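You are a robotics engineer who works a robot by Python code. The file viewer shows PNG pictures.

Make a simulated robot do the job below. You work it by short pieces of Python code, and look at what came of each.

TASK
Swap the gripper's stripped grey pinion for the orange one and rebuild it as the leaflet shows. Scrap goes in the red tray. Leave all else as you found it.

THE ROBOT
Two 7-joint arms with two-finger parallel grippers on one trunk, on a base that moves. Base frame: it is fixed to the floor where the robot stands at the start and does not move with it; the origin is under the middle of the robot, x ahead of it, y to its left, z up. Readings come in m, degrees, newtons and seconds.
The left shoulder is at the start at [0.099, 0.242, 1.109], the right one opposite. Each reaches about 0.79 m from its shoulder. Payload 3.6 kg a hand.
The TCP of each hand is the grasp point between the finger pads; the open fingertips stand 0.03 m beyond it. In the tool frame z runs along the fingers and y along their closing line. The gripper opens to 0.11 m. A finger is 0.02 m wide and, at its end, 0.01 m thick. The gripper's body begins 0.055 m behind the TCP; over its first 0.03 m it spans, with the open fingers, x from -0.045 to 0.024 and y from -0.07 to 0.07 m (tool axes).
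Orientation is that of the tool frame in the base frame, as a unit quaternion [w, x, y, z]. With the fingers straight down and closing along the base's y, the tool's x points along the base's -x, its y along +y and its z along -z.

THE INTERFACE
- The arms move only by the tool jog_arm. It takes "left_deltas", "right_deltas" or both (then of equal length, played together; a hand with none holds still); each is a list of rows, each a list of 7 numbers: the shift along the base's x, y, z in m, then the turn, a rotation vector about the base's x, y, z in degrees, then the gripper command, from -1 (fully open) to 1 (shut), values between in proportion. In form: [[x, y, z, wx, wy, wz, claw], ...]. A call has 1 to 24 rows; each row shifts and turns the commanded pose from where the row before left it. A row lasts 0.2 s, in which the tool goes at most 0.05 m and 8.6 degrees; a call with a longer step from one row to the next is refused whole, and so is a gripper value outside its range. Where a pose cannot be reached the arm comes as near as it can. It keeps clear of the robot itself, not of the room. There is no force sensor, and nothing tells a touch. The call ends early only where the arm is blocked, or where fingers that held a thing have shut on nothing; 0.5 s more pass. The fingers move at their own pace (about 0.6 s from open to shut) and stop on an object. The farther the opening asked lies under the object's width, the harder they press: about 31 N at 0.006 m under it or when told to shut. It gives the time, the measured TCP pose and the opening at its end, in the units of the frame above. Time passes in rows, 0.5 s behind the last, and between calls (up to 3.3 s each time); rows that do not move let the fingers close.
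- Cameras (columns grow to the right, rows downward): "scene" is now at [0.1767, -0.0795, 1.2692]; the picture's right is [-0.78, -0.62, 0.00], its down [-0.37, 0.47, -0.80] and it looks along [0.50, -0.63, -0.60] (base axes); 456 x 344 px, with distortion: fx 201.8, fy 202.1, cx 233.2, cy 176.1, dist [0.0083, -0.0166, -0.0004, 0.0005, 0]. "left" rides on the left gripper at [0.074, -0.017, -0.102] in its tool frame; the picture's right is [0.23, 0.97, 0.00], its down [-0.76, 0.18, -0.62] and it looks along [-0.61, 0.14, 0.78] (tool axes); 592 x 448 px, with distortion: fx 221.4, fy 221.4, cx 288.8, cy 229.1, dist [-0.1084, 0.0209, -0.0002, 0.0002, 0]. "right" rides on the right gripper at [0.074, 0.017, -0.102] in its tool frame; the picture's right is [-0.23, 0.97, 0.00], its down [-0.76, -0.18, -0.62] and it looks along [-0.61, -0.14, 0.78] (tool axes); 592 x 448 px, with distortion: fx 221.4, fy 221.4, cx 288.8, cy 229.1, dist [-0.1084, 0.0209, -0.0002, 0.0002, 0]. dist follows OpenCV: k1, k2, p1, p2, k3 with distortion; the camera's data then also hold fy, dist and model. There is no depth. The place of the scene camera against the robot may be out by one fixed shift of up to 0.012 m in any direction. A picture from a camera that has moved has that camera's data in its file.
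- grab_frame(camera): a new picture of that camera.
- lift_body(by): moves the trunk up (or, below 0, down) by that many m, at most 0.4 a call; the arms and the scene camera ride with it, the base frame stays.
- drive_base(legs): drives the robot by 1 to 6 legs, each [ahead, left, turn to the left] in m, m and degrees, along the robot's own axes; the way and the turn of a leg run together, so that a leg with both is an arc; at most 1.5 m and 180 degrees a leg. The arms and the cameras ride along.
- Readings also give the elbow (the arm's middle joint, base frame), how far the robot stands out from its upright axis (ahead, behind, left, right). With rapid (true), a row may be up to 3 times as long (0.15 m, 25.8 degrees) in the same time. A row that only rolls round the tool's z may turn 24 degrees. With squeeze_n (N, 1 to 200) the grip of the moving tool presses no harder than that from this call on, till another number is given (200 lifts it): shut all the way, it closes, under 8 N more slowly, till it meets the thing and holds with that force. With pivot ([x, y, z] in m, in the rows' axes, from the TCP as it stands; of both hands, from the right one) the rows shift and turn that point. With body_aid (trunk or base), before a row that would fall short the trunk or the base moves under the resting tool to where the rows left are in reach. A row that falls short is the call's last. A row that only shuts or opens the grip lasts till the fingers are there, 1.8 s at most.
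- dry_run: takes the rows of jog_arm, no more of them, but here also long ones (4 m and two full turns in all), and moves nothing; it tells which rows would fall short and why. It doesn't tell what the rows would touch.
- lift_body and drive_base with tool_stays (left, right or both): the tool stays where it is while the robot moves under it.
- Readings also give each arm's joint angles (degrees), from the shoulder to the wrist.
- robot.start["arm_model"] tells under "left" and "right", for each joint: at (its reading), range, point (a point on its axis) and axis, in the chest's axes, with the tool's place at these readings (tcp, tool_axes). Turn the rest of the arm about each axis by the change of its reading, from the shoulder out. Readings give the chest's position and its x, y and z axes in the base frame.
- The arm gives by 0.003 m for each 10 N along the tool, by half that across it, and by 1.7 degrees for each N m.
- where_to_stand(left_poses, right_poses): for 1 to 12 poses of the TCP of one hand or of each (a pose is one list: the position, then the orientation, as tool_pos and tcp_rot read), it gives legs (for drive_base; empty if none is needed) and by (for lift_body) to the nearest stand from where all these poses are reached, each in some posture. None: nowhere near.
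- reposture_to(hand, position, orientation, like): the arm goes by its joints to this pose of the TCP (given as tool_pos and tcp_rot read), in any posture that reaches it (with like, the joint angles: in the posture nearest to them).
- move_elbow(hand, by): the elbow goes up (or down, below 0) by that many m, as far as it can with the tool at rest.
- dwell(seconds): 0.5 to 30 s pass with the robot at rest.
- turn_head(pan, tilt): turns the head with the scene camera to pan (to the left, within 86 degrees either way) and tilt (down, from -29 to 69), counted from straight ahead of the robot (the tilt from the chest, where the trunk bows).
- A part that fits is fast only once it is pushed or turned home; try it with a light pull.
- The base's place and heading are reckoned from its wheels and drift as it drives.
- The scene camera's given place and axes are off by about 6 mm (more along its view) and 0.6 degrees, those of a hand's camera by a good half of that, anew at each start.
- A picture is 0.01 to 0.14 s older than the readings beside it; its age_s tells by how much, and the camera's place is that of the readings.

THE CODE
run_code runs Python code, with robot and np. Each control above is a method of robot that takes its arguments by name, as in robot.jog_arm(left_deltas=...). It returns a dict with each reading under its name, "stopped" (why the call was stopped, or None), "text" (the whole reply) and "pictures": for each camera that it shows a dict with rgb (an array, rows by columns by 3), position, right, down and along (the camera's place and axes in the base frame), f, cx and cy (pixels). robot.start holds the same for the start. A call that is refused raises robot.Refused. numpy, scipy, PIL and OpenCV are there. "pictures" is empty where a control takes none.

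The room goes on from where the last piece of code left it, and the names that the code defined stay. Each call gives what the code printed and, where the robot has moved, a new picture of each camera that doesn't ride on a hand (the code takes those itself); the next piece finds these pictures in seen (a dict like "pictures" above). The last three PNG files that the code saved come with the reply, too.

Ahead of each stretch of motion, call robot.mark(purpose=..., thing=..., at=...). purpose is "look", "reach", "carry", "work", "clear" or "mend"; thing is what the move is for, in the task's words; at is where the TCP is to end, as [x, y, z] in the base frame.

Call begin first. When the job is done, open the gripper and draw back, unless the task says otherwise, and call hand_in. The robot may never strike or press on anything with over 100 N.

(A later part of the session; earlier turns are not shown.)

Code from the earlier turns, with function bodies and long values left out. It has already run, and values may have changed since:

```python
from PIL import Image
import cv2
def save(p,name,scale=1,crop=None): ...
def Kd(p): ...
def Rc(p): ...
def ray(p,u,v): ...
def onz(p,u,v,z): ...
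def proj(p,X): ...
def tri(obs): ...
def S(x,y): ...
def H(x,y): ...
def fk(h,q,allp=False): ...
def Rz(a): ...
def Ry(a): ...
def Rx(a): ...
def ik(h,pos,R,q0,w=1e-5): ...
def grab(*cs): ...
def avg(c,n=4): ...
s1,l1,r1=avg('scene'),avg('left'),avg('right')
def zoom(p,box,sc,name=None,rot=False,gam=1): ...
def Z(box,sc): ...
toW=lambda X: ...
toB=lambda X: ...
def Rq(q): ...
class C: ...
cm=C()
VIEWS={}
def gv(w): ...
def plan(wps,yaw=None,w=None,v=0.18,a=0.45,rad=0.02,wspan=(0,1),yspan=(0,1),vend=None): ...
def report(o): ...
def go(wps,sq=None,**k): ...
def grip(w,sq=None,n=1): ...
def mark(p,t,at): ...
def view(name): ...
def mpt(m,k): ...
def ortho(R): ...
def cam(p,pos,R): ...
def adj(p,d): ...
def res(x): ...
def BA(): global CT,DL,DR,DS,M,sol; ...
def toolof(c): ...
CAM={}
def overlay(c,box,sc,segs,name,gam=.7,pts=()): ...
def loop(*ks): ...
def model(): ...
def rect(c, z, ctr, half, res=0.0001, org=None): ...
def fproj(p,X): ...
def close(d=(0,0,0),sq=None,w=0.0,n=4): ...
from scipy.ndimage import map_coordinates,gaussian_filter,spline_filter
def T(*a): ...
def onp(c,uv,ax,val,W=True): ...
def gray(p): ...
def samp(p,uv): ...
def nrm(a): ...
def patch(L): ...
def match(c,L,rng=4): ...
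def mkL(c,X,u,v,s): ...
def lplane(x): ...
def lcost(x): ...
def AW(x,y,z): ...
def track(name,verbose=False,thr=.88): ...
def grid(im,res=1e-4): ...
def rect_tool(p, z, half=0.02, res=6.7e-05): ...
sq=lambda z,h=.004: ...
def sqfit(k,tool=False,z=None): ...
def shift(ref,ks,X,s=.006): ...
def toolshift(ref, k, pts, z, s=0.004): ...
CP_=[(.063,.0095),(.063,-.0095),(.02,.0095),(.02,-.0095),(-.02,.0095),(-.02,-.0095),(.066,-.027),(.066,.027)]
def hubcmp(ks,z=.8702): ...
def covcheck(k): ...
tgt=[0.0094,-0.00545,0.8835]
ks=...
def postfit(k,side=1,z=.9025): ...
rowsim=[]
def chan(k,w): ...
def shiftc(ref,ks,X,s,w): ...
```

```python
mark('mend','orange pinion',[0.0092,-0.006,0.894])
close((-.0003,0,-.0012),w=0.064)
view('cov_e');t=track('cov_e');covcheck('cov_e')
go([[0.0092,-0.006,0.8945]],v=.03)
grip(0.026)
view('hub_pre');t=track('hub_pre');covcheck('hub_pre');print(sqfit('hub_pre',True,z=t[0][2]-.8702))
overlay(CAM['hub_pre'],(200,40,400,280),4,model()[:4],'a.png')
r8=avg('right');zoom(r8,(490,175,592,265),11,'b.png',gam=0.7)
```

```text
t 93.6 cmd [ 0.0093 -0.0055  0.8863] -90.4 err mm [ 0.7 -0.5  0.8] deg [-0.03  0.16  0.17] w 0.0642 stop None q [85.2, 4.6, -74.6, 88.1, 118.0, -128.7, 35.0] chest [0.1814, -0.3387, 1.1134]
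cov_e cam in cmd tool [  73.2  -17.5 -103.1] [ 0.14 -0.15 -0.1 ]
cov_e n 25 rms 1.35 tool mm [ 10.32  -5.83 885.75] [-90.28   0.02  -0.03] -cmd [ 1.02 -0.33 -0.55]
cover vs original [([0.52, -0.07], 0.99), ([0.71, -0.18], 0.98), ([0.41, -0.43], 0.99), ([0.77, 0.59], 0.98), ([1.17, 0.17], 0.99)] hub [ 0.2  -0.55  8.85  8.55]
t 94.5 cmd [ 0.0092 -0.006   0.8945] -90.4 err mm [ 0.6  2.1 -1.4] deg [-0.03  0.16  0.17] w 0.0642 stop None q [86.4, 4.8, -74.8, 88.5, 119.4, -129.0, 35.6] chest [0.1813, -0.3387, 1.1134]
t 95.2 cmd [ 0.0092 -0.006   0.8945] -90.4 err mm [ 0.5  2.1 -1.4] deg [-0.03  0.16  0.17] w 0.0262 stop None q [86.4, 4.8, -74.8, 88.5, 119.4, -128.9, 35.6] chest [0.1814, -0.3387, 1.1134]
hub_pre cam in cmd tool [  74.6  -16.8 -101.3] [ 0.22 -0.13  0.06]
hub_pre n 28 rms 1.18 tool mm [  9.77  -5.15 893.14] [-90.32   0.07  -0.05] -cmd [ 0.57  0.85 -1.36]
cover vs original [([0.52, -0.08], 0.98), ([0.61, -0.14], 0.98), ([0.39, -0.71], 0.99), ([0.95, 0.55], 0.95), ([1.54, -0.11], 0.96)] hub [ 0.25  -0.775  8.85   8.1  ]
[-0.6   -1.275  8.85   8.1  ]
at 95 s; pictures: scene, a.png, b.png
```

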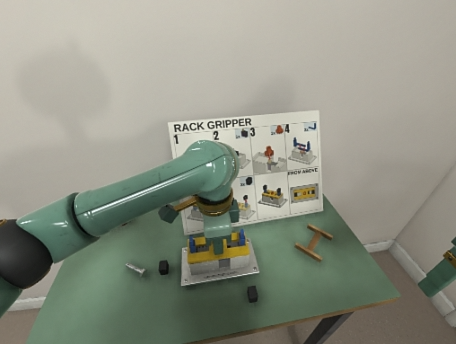

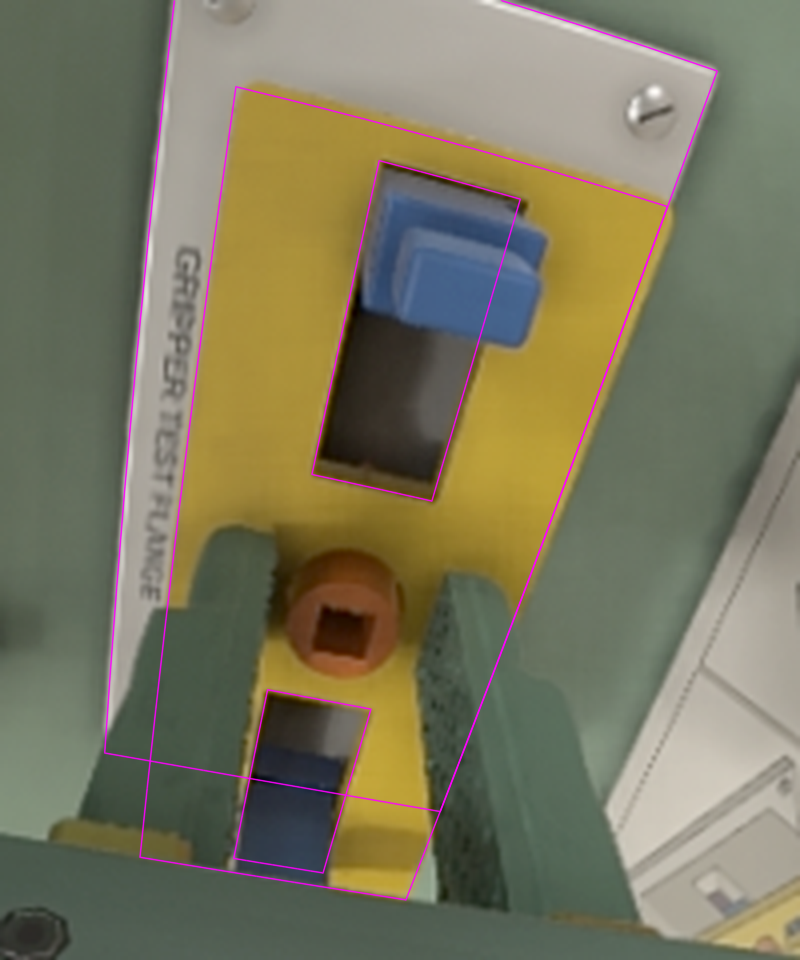

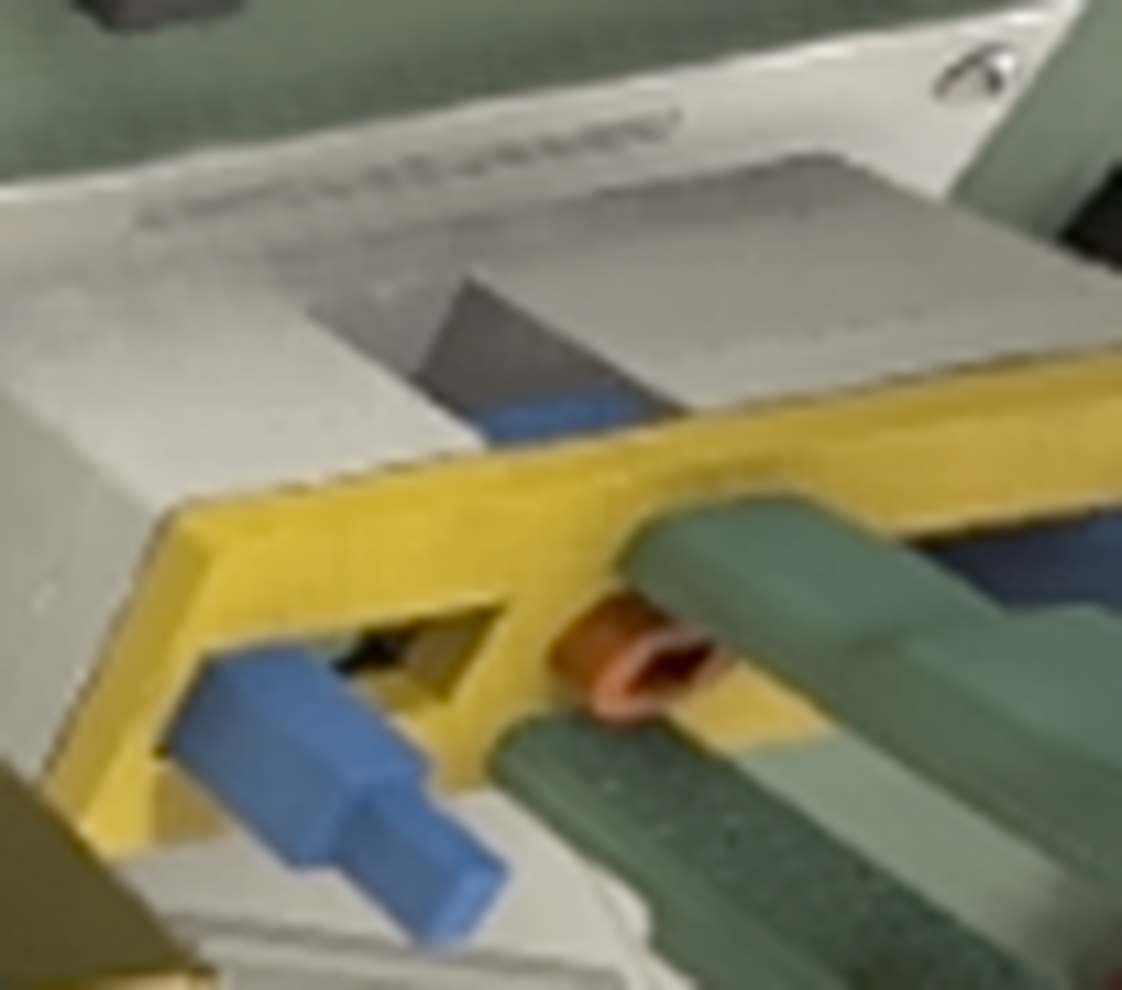

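```python
rA=avg('right')
mark('mend','orange pinion',[0.0086,-0.0061,0.8965])
close((-.0005,0,0),sq=10)
view('hub_grip');t=track('hub_grip');covcheck('hub_grip');z0=t[0][2]
go([cm.p+[0,0,.0075]],v=.015)
view('hub_up');t=track('hub_up');print(sqfit('hub_grip',True,z=z0-.8702),sqfit('hub_up',True,z=z0-.8702))
rB=avg('right')
go([cm.p+[0,0,z0+.0024-t[0][2]]],v=.012)
view('hub_low');t=track('hub_low');print(sqfit('hub_low',True,z=z0-.8702));covcheck('hub_low')
rC=avg('right')
Image.fromarray(np.hstack([zoom(q,(492,195,592,265),7,gam=.7) for q in(rB,rC)])).save('b.png')
```

```text
t 96.5 cmd [ 0.0087 -0.006   0.8945] -90.4 err mm [ 0.4  1.2 -0.3] deg [0.04 0.25 0.01] w 0.0171 stop None q [86.6, 4.9, -75.0, 88.9, 119.7, -128.9, 35.9] chest [0.1814, -0.3387, 1.1134]
hub_grip cam in cmd tool [  75.3  -16.1 -102.4] [ 0.25 -0.05  0.08]
hub_grip n 30 rms 1.4 tool mm [  8.19  -4.57 893.41] [-90.34   0.13  -0.02] -cmd [-0.51  1.43 -1.09]
cover vs original [([0.01, -0.53], 0.98), ([0.09, -0.62], 0.96), ([-0.56, -0.85], 0.8), ([0.46, 0.11], 0.98), ([1.16, -0.51], 0.95)] hub [-0.775 -1.1    8.7    8.45 ]
t 97.6 cmd [ 0.0087 -0.006   0.902 ] -90.4 err mm [0.8 0.6 0.6] deg [0.04 0.25 0.01] w 0.0171 stop None q [87.0, 4.5, -74.1, 88.5, 121.0, -130.6, 36.8] chest [0.1815, -0.3387, 1.1132]
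hub_up cam in cmd tool [  73.9  -15.9 -100.7] [ 0.22 -0.08  0.02]
hub_up n 30 rms 1.01 tool mm [  9.47  -5.6  900.61] [-90.3    0.11   0.04] -cmd [ 0.77  0.4  -1.39]
[ 0.   -2.2   8.75  8.45] [ 0.   -2.2   8.85  8.45]
t 98.5 cmd [ 0.0087 -0.006   0.8972] -90.4 err mm [ 1.4 -0.1 -1.4] deg [0.04 0.25 0.01] w 0.0171 stop None q [86.3, 4.5, -74.2, 88.5, 120.2, -130.2, 36.5] chest [0.1815, -0.3387, 1.1131]
hub_low cam in cmd tool [  74.1  -16.2 -101.3] [ 0.16 -0.07  0.01]
hub_low n 30 rms 0.89 tool mm [  8.85  -5.19 895.57] [-90.36   0.15   0.02] -cmd [ 0.15  0.81 -1.63]
[ 0.   -2.2   8.75  8.45]
cover vs original [([-0.08, -1.36], 0.98), ([0.3, -1.41], 0.95), ([-0.9, -1.63], 0.84), ([-0.09, -0.24], 0.93), ([1.54, -0.87], 0.95)] hub [ 0.125 -2.725  8.9    8.5  ]
at 99 s; pictures: scene, b.png
```

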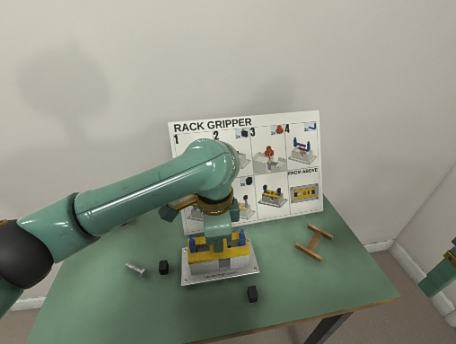

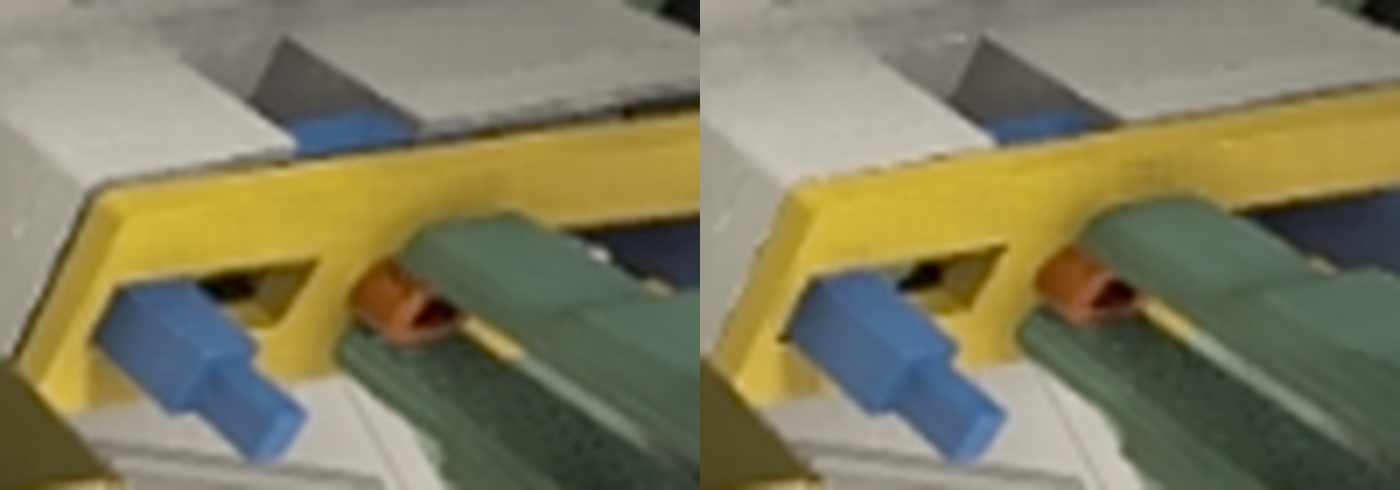

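```python
go([cm.p+[0,.0008,-.0003]],v=.01)
view('hub_low2');t=track('hub_low2');covcheck('hub_low2');print('true Y',-1.1+(t[0][1]*1e3+4.57),'height',(t[0][2]-z0)*1e3)
grip(0.03)
view('hub_drop');t=track('hub_drop');covcheck('hub_drop')
rD=avg('right')
ims=[]
for q in(r1,rA,rD):
    c=dict(CAM['r1']);c['rgb']=q['rgb'];overlay(c,(530,210,570,250),12,[sq(.8702)],'tmp.jpg');ims.append(np.array(Image.open('tmp.jpg')))
Image.fromarray(np.hstack(ims)).save('b.png')
overlay(CAM['hub_drop'],(200,40,400,280),4,model()[:4],'a.png')
```

```text
t 99.0 cmd [ 0.0087 -0.0052  0.8969] -90.4 err mm [ 1.3 -0.5 -0.6] deg [0.04 0.25 0.01] w 0.0171 stop None q [86.2, 4.5, -74.1, 88.5, 120.0, -130.2, 36.3] chest [0.1815, -0.3387, 1.1132]
hub_low2 cam in cmd tool [  74.1  -17.1 -100.8] [0.31 0.03 0.04]
hub_low2 n 31 rms 0.97 tool mm [  9.31  -5.23 894.83] [-90.34   0.15   0.02] -cmd [ 0.61 -0.03 -2.07]
cover vs original [([0.42, -1.1], 0.98), ([0.57, -1.12], 0.95), ([0.19, -1.47], 0.85), ([1.03, 0.35], 0.93), ([1.68, -0.8], 0.96)] hub [ 0.475 -2.575  8.9    8.5  ]
true Y -1.7591413320185647 height 1.4169752936949997
t 99.6 cmd [ 0.0087 -0.0052  0.8969] -90.4 err mm [ 0.   0.6 -0.2] deg [-0.13 -0.19  0.01] w 0.0301 stop None q [86.2, 4.7, -74.2, 89.1, 119.6, -130.1, 36.6] chest [0.1815, -0.3387, 1.1132]
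hub_drop cam in cmd tool [  73.6  -18.9 -100.6] [-0.26 -0.05  0.03]
hub_drop n 29 rms 1.83 tool mm [  8.55  -5.32 895.4 ] [-90.36  -0.28  -0.07] -cmd [-0.15 -0.12 -1.51]
cover vs original [([0.36, -0.72], 0.98), ([0.39, -0.57], 0.96), ([0.15, -1.27], 0.98), ([0.7, 0.03], 0.92), ([1.24, -0.55], 0.95)] hub [ 0.35 -1.25  8.65  8.25]
at 100 s; pictures: scene, b.png, a.png
```

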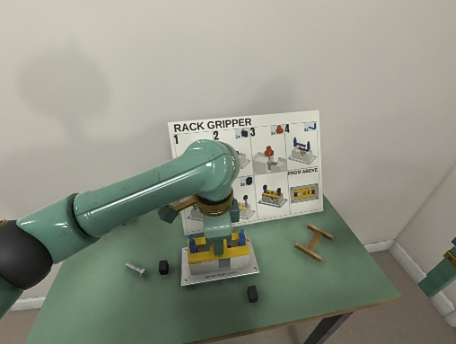

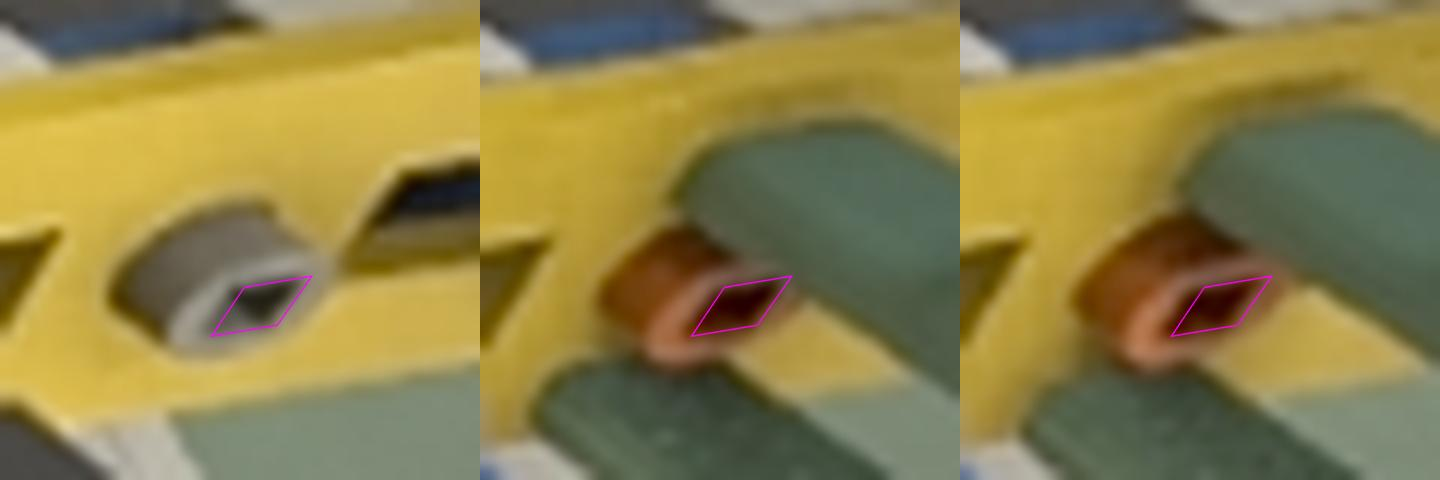

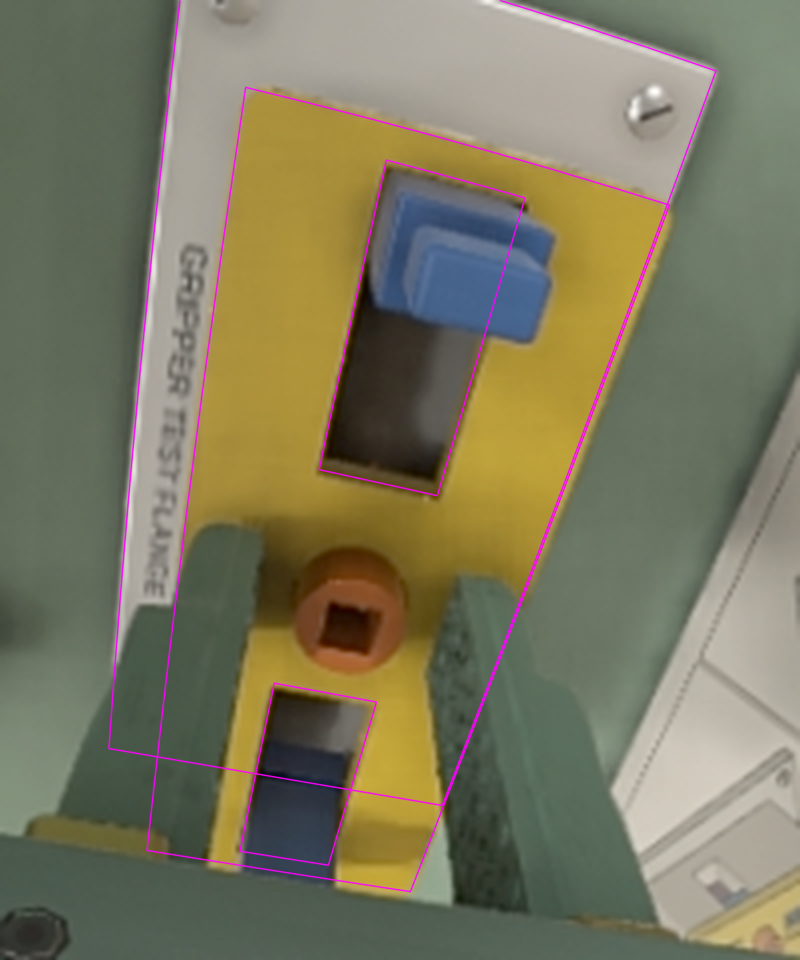

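```python
tgt=np.array([0.009,-0.0056,0.8885])
mark('work','yellow cover of the gripper',tgt)
go([tgt],v=.012,sq=200)
view('cov_press');t=track('cov_press');covcheck('cov_press')
rE=avg('right')
Image.fromarray(np.hstack([zoom(q,(492,195,592,265),7,gam=.7) for q in(rD,rE)])).save('b.png')
overlay(CAM['cov_press'],(200,40,400,280),4,model()[:4],'a.png')
```

```text
t 100.9 cmd [ 0.009  -0.0056  0.8885] -90.4 err mm [-0.  -0.3  4.1] deg [-0.16 -0.03  0.01] w 0.0303 stop None q [85.6, 4.7, -74.2, 88.7, 118.9, -129.8, 36.0] chest [0.1815, -0.3392, 1.1125]
cov_press cam in cmd tool [  74.5  -17.7 -105.4] [-0.1  -0.05  0.13]
cov_press n 28 rms 2.08 tool mm [  8.83  -4.93 891.8 ] [-90.33  -0.19  -0.07] -cmd [-0.17  0.67  3.3 ]
cover vs original [([0.16, -0.04], 0.99), ([0.14, -0.02], 0.98), ([-0.04, -0.2], 0.99), ([0.45, -0.16], 0.91), ([0.9, -0.49], 0.9)] hub [ 0.275 -0.9    8.7    8.45 ]
at 101 s; pictures: scene, b.png, a.png
```

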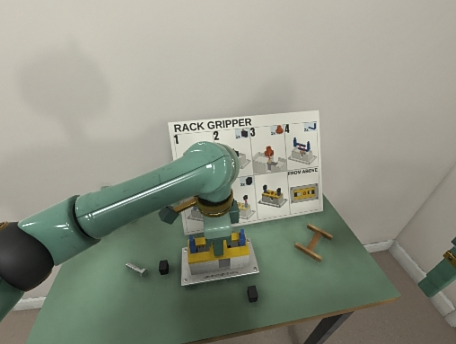

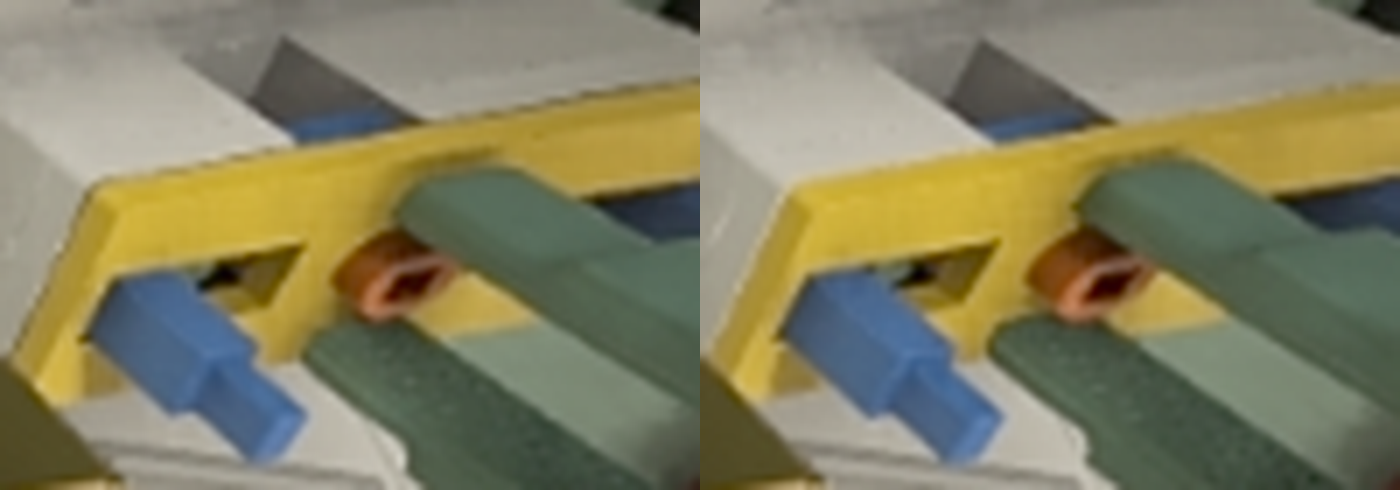

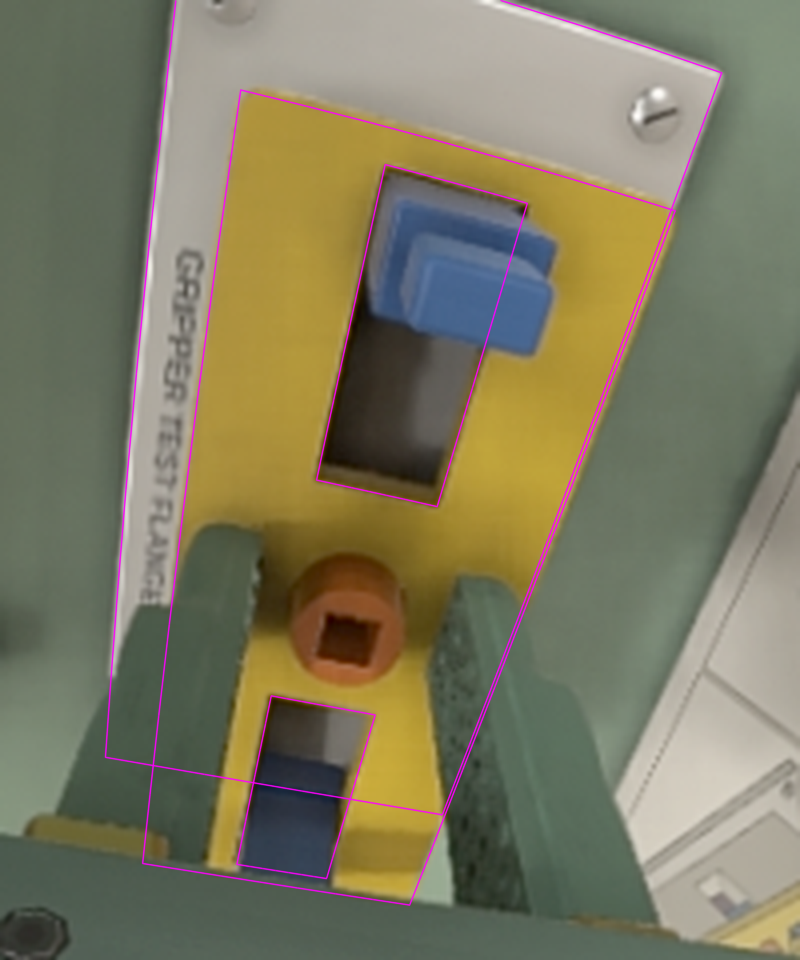

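```python
tgt=np.array([-0.085,-0.065,0.8352])
mark('reach','right pad of the gripper',tgt)
go([[0.009,-0.0056,0.925],[-0.07,-0.015,0.925],[-0.085,-0.065,0.88],tgt],rad=.025,w=0.04,wspan=(.2,.6))
p=view('capR_pre2');track('capR_pre2')
Image.fromarray(np.hstack([zoom(VIEWS[k],(240,150,340,240),7,gam=.6) for k in('capR_down','capR_pre2')])).save('a.png')
Image.fromarray(np.hstack([zoom(VIEWS[k],(360,20,592,300),3,gam=.7) for k in('capR_down','capR_pre2')])).save('b.png')
rF=avg('right')
Image.fromarray(np.hstack([grid(rect_tool(VIEWS[k],.0135,.02)) for k in('capR_down','capR_pre2')])).save('c.png')
```

```text
t 103.2 cmd [-0.085  -0.065   0.8352] -90.4 err mm [-2.  -0.9  1.1] deg [0.   0.   0.01] w 0.0392 stop None q [79.1, -3.5, -83.1, 95.5, 110.5, -124.3, 48.6] chest [0.182, -0.3398, 1.114]
capR_pre2 cam in cmd tool [  73.9  -19.7 -102.3] [0.05 0.   0.04]
capR_pre2 few landmarks 3 (array([-0.0875, -0.065 ,  0.836 ]), array([-90.44,   0.05,   0.  ]))
at 103 s; pictures: scene, a.png, b.png, c.png
```

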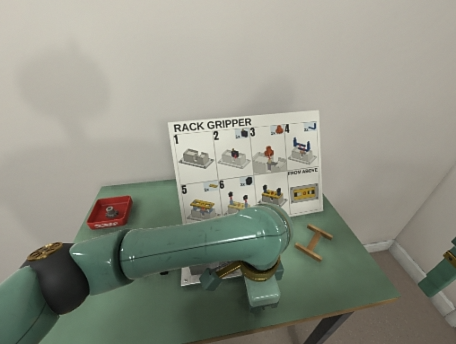

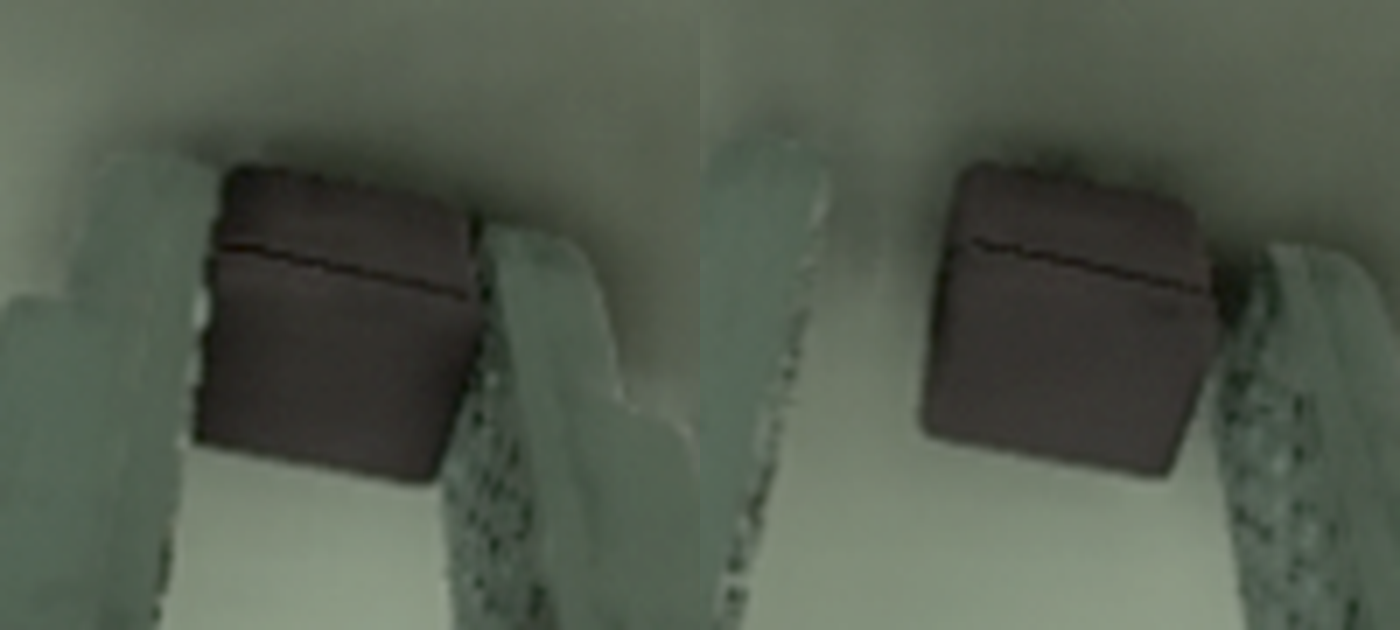

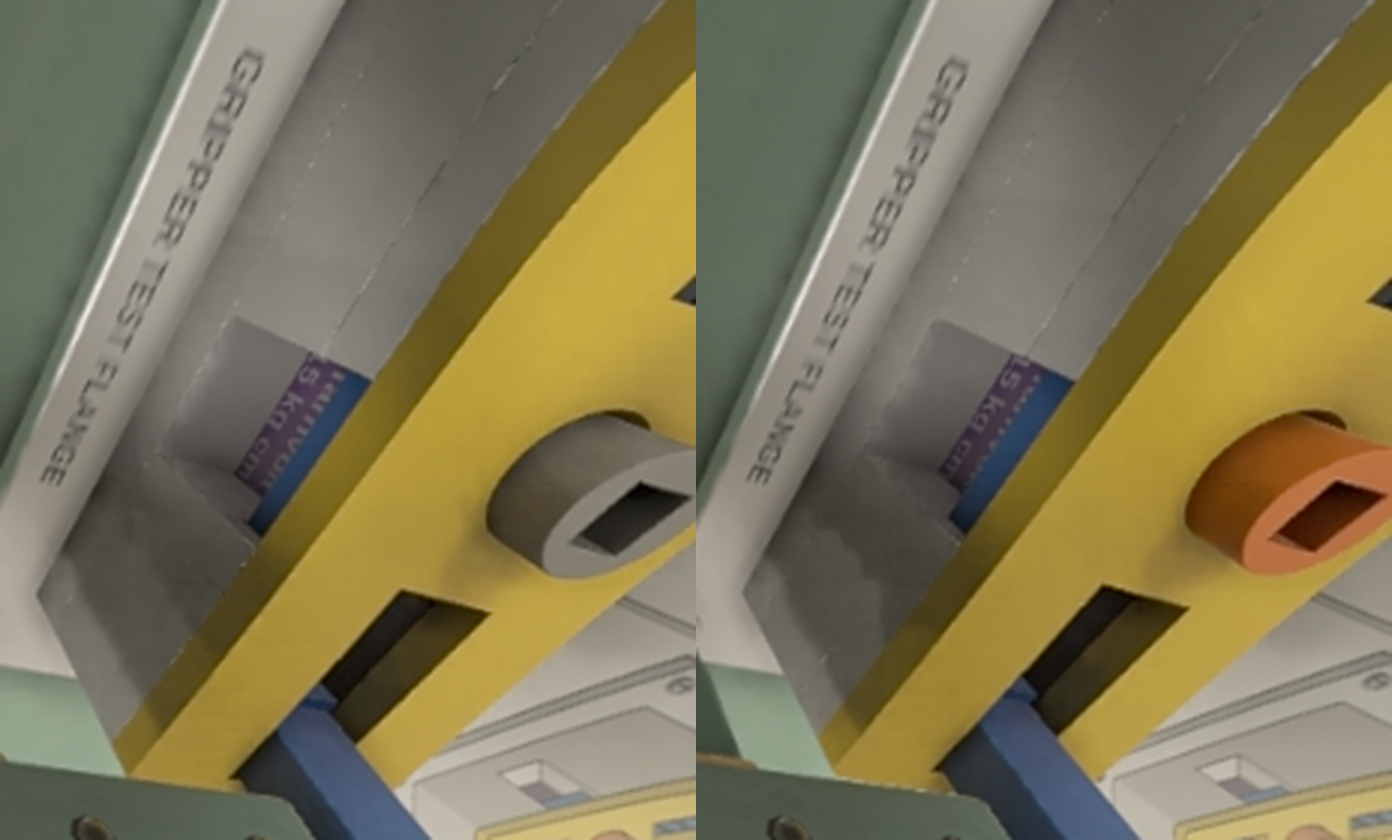

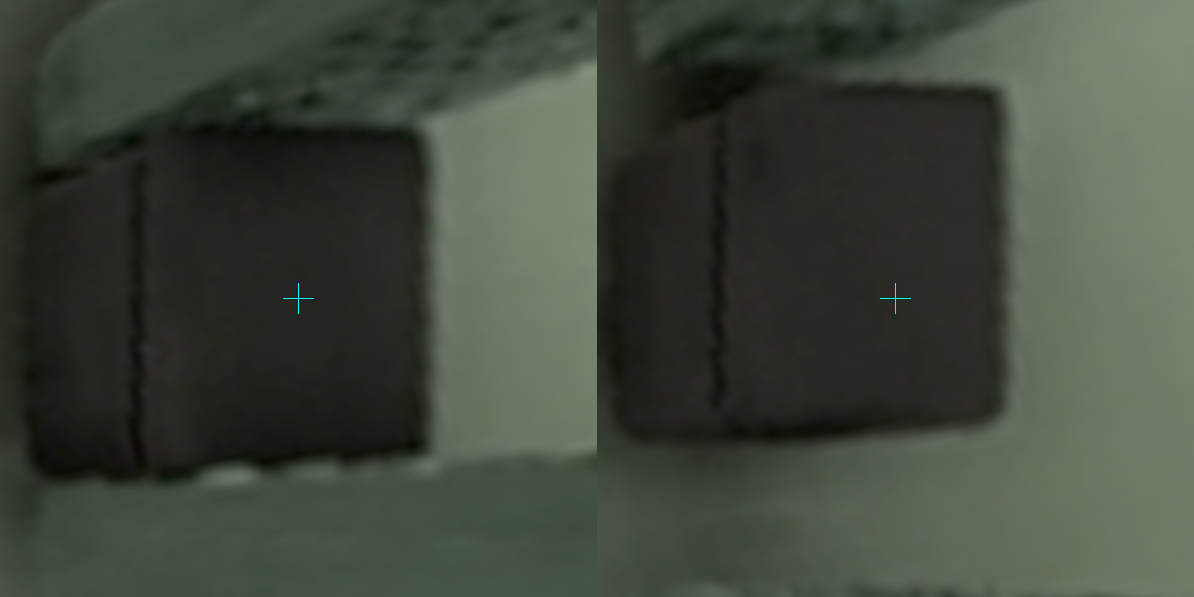

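```python
close((.0022,.0004,-.0013))
view('capR_grip2')
tgt=np.array([0.0089,-0.0615,0.9445])
mark('carry','right pad of the gripper',tgt)
go([[cm.p[0],cm.p[1],0.958],[0.0089,-0.0615,0.958],tgt],rad=.045)
p=view('capR_ab');track('capR_ab')
Image.fromarray(np.hstack([grid(rect_tool(VIEWS[k],.0135,.02,.9e-4)) for k in('capR_up','capR_grip2','capR_ab')])).save('a.png')
Image.fromarray(np.hstack([grid(rect(CAM[k],.888,AW(0,-.05,.888),(.018,.02),.67e-4)) for k in('capR_up','capR_ab')])).save('c.png')
r8=avg('right');zoom(r8,(492,215,572,295),12,'b.png',gam=0.7)
```

```text
t 103.8 cmd [-0.0828 -0.0646  0.8339] -90.4 err mm [-1.2 -0.4  1.6] deg [0.   0.   0.01] w 0.0236 stop None q [78.8, -3.4, -83.0, 95.0, 110.0, -124.1, 47.8] chest [0.182, -0.3397, 1.114]
capR_grip2 cam in cmd tool [  74.2  -19.7 -102.3] [ 0.01 -0.02 -0.03]
t 106.0 cmd [ 0.0089 -0.0615  0.9445] -90.4 err mm [ 0.9  0.3 -1.6] deg [0.   0.   0.01] w 0.0234 stop None q [93.2, -6.1, -73.2, 76.9, 125.1, -132.6, 38.1] chest [0.1821, -0.3405, 1.1126]
capR_ab cam in cmd tool [  73.   -14.6 -101. ] [ 0.04 -0.02 -0.08]
capR_ab n 28 rms 0.87 tool mm [ 11.23 -61.46 942.15] [-90.33   0.11  -0.01] -cmd [ 2.33  0.04 -2.35]
at 106 s; pictures: scene, a.png, c.png, b.png
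```

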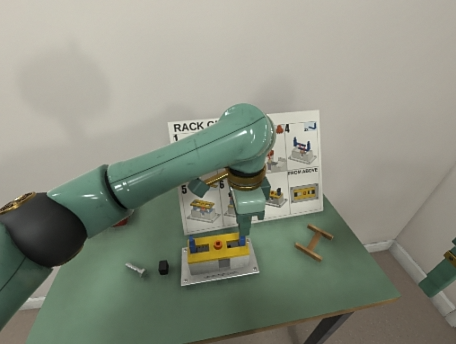

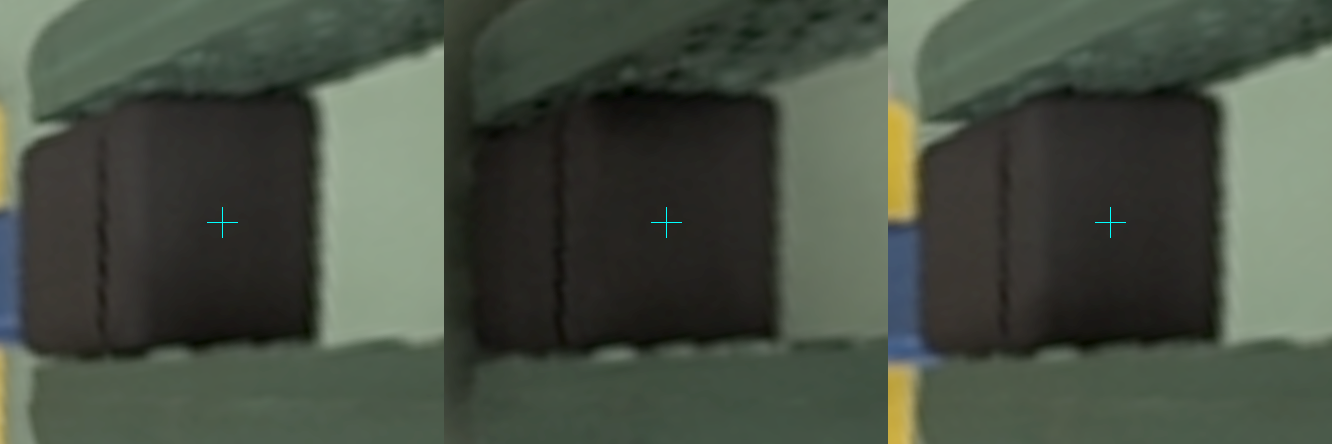

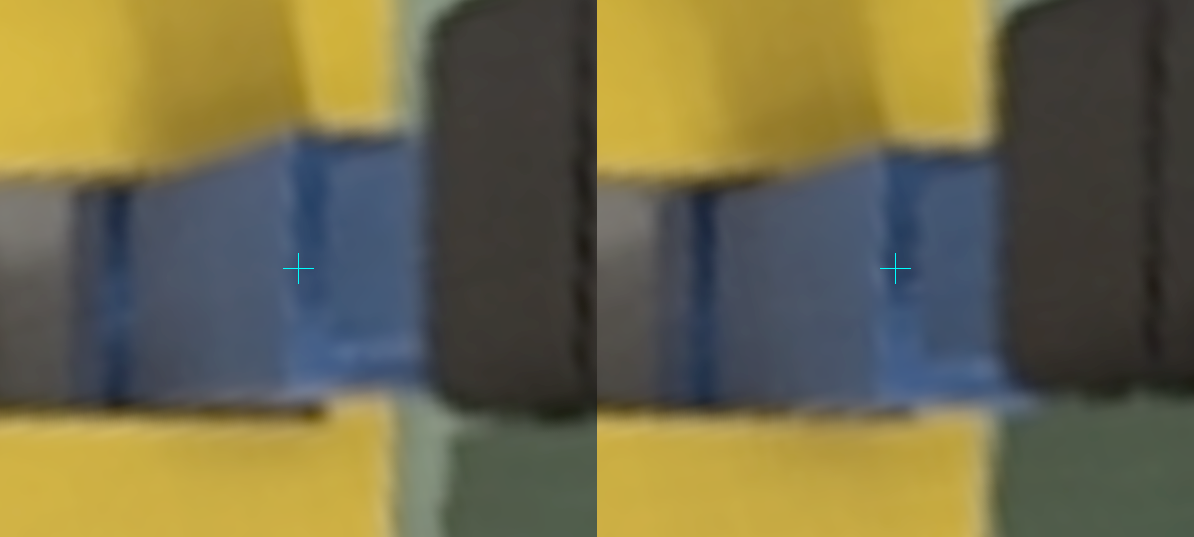

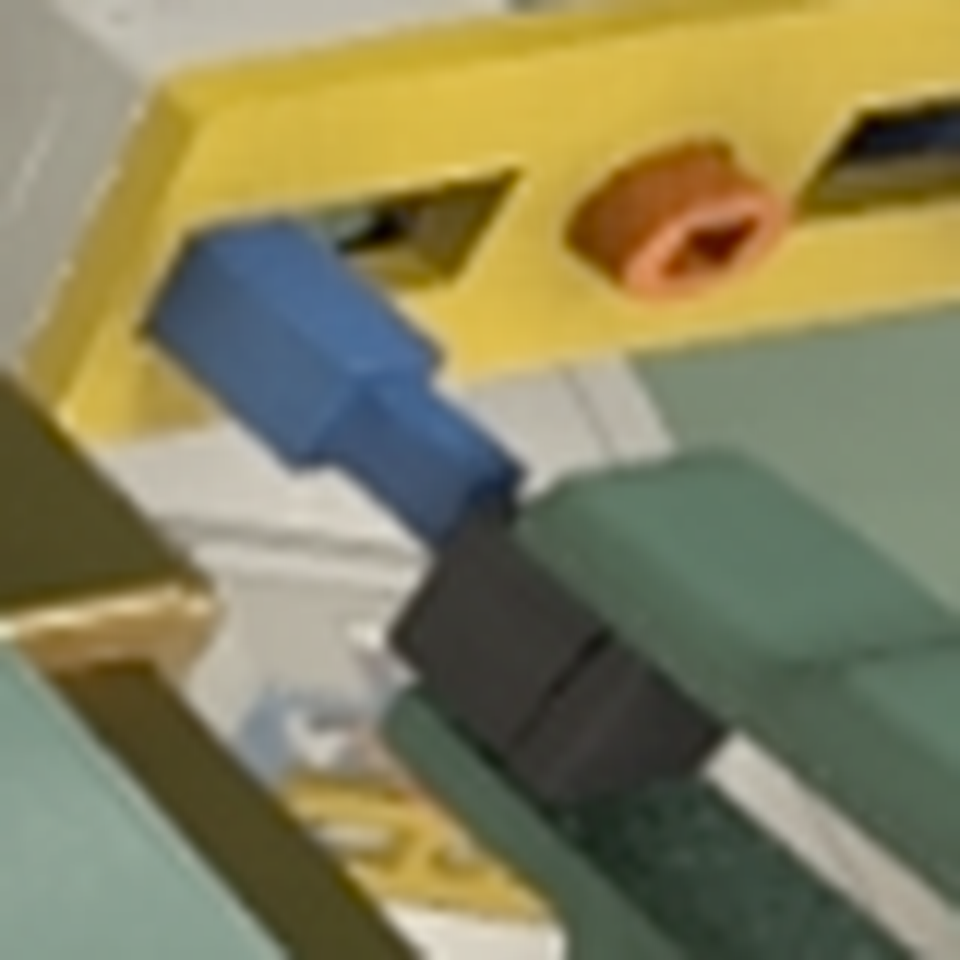

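```python
tgt=cm.p+[-.0028,.0019,-.003]
mark('carry','right pad of the gripper',tgt)
go([tgt],v=.015)
p=view('capR_ab2');t=track('capR_ab2')
Image.fromarray(np.hstack([grid(rect(CAM[k],z,AW(0,-.05,.888),(.018,.02),.67e-4)) for k,z in(('capR_ab2',.888),('capR_ab2',t[0][2]-.034))])).save('c.png')
r8=avg('right');zoom(r8,(492,215,572,295),12,'b.png',gam=0.7)
```

```text
t 106.9 cmd [ 0.0061 -0.0596  0.9415] -90.4 err mm [-0.4  0.1  0.4] deg [0.   0.   0.01] w 0.0234 stop None q [93.0, -5.4, -73.6, 78.7, 125.2, -132.3, 39.0] chest [0.1821, -0.3404, 1.1126]
capR_ab2 cam in cmd tool [  74.3  -17.8 -102.5] [ 0.07 -0.15  0.13]
capR_ab2 n 29 rms 0.83 tool mm [  6.85 -59.01 940.29] [-90.39   0.1   -0.11] -cmd [ 0.75  0.59 -1.21]
at 107 s; pictures: scene, c.png, b.png
```

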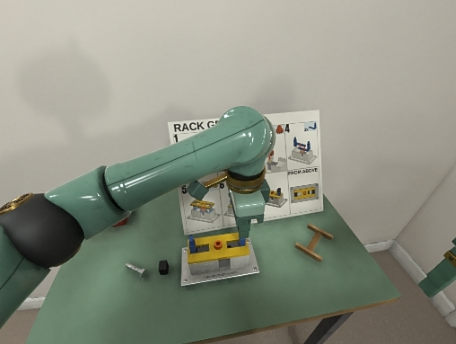

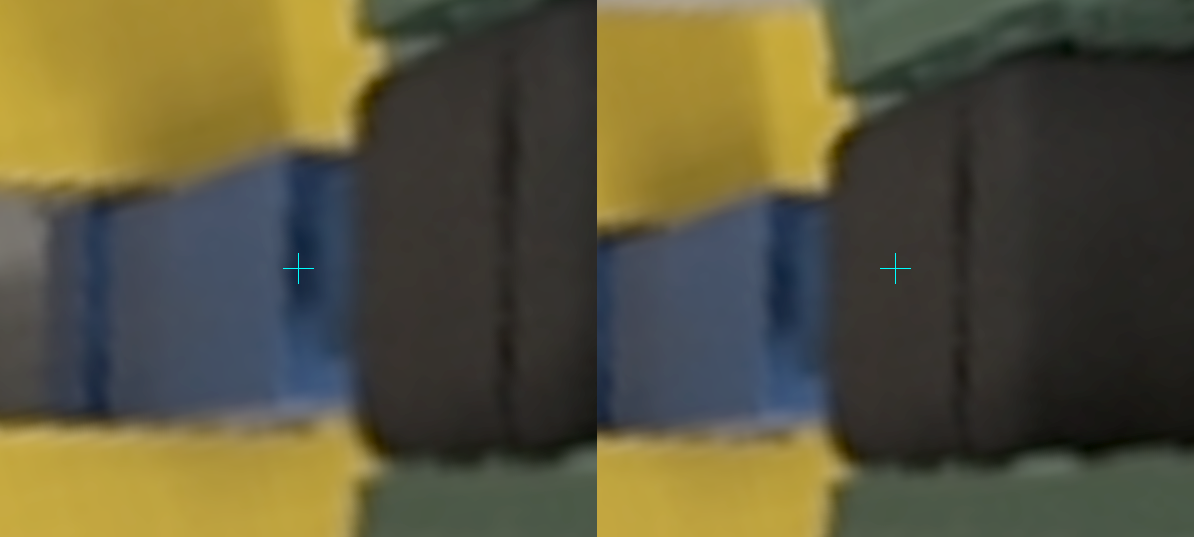

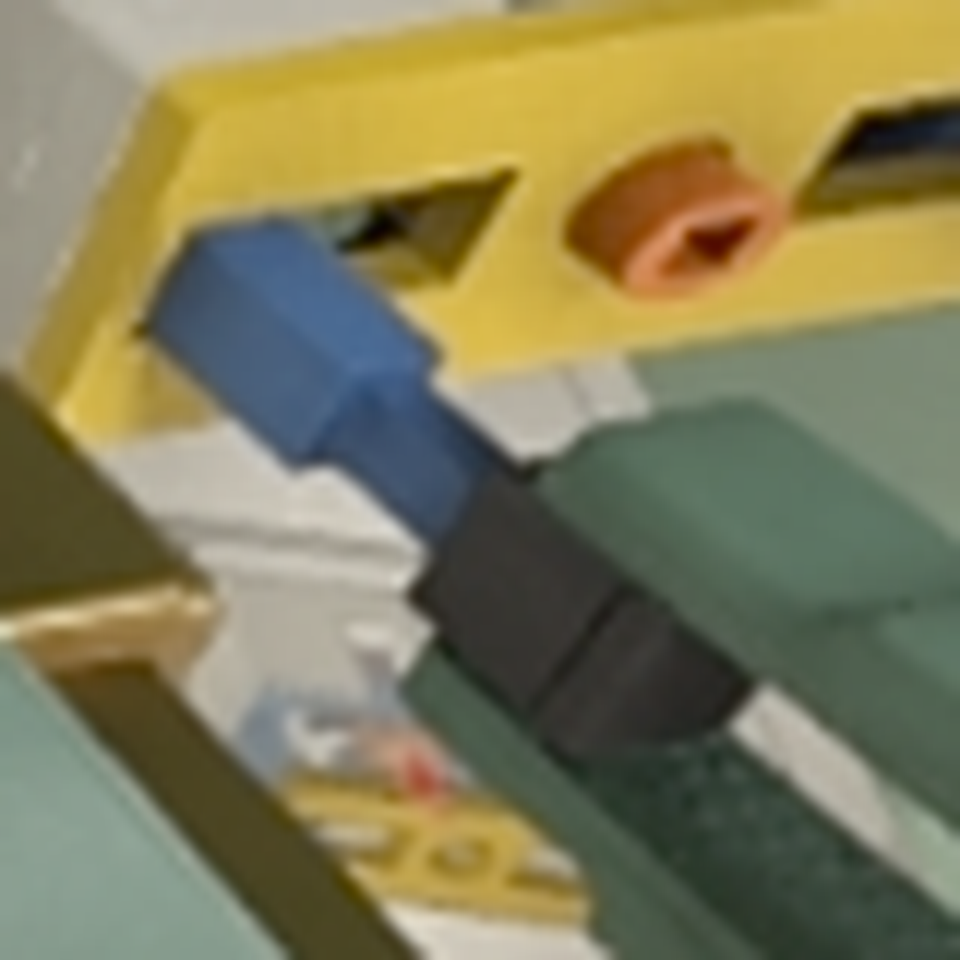

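```python
tgt=np.array([0.0069,-0.0599,0.933])
mark('work','right pad of the gripper',[0.0069,-0.0599,0.922])
go([[0.0069,-0.0599,0.9408],tgt],v=.012,rad=.0005)
p=view('capR_in1');t=track('capR_in1')
r8=avg('right');zoom(r8,(492,215,572,295),12,'b.png',gam=0.7)
```

```text
t 108.5 cmd [ 0.0069 -0.0599  0.933 ] -90.4 err mm [ 0.5 -2.4 -0.3] deg [0.   0.   0.01] w 0.0234 stop None q [91.8, -5.6, -73.7, 78.1, 123.5, -131.7, 38.1] chest [0.1821, -0.3404, 1.1126]
capR_in1 cam in cmd tool [  73.3  -15.7 -101.7] [-0.06  0.01 -0.02]
capR_in1 n 28 rms 0.91 tool mm [  8.11 -60.41 931.65] [-90.31   0.06  -0.01] -cmd [ 1.21 -0.51 -1.35]
at 109 s; pictures: scene, b.png
```

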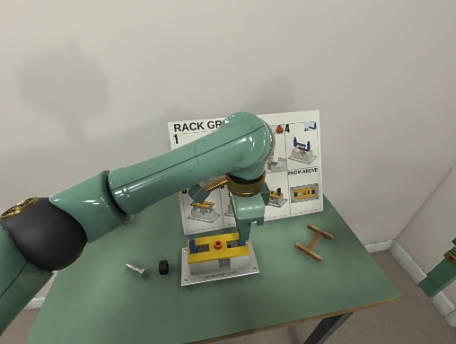

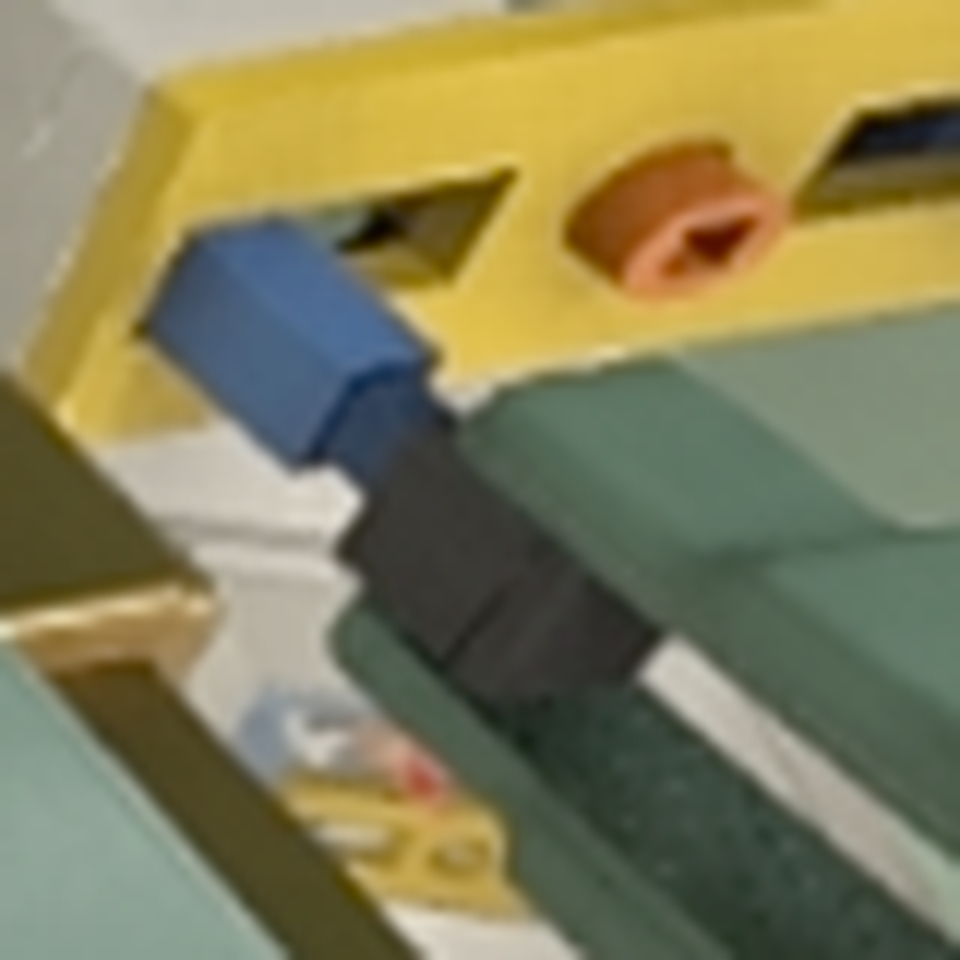

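```python
tgt=np.array([0.0074,-0.0598,0.9185])
mark('work','right pad of the gripper',tgt)
go([tgt],v=.018)
p=view('capR_in2');t=track('capR_in2')
Image.fromarray(np.hstack([grid(rect(CAM[k],.888,AW(0,-.056,.888),(.018,.03),.9e-4)) for k in('capR_pre','capR_in2')])).save('c.png')
r8=avg('right');zoom(r8,(492,215,572,295),12,'b.png',gam=0.7)
```

```text
t 110.1 cmd [ 0.0074 -0.0598  0.9185] -90.4 err mm [-0.7  0.2  4. ] deg [0.   0.   0.01] w 0.0234 stop None q [90.4, -5.5, -73.9, 78.2, 121.6, -130.9, 37.2] chest [0.1817, -0.3402, 1.1128]
capR_in2 cam in cmd tool [  75.   -17.1 -106.3] [ 0.02 -0.12  0.02]
capR_in2 n 28 rms 0.96 tool mm [  8.34 -59.43 921.37] [-90.34   0.08  -0.05] -cmd [0.94 0.37 2.87]
at 110 s; pictures: scene, c.png, b.png
```

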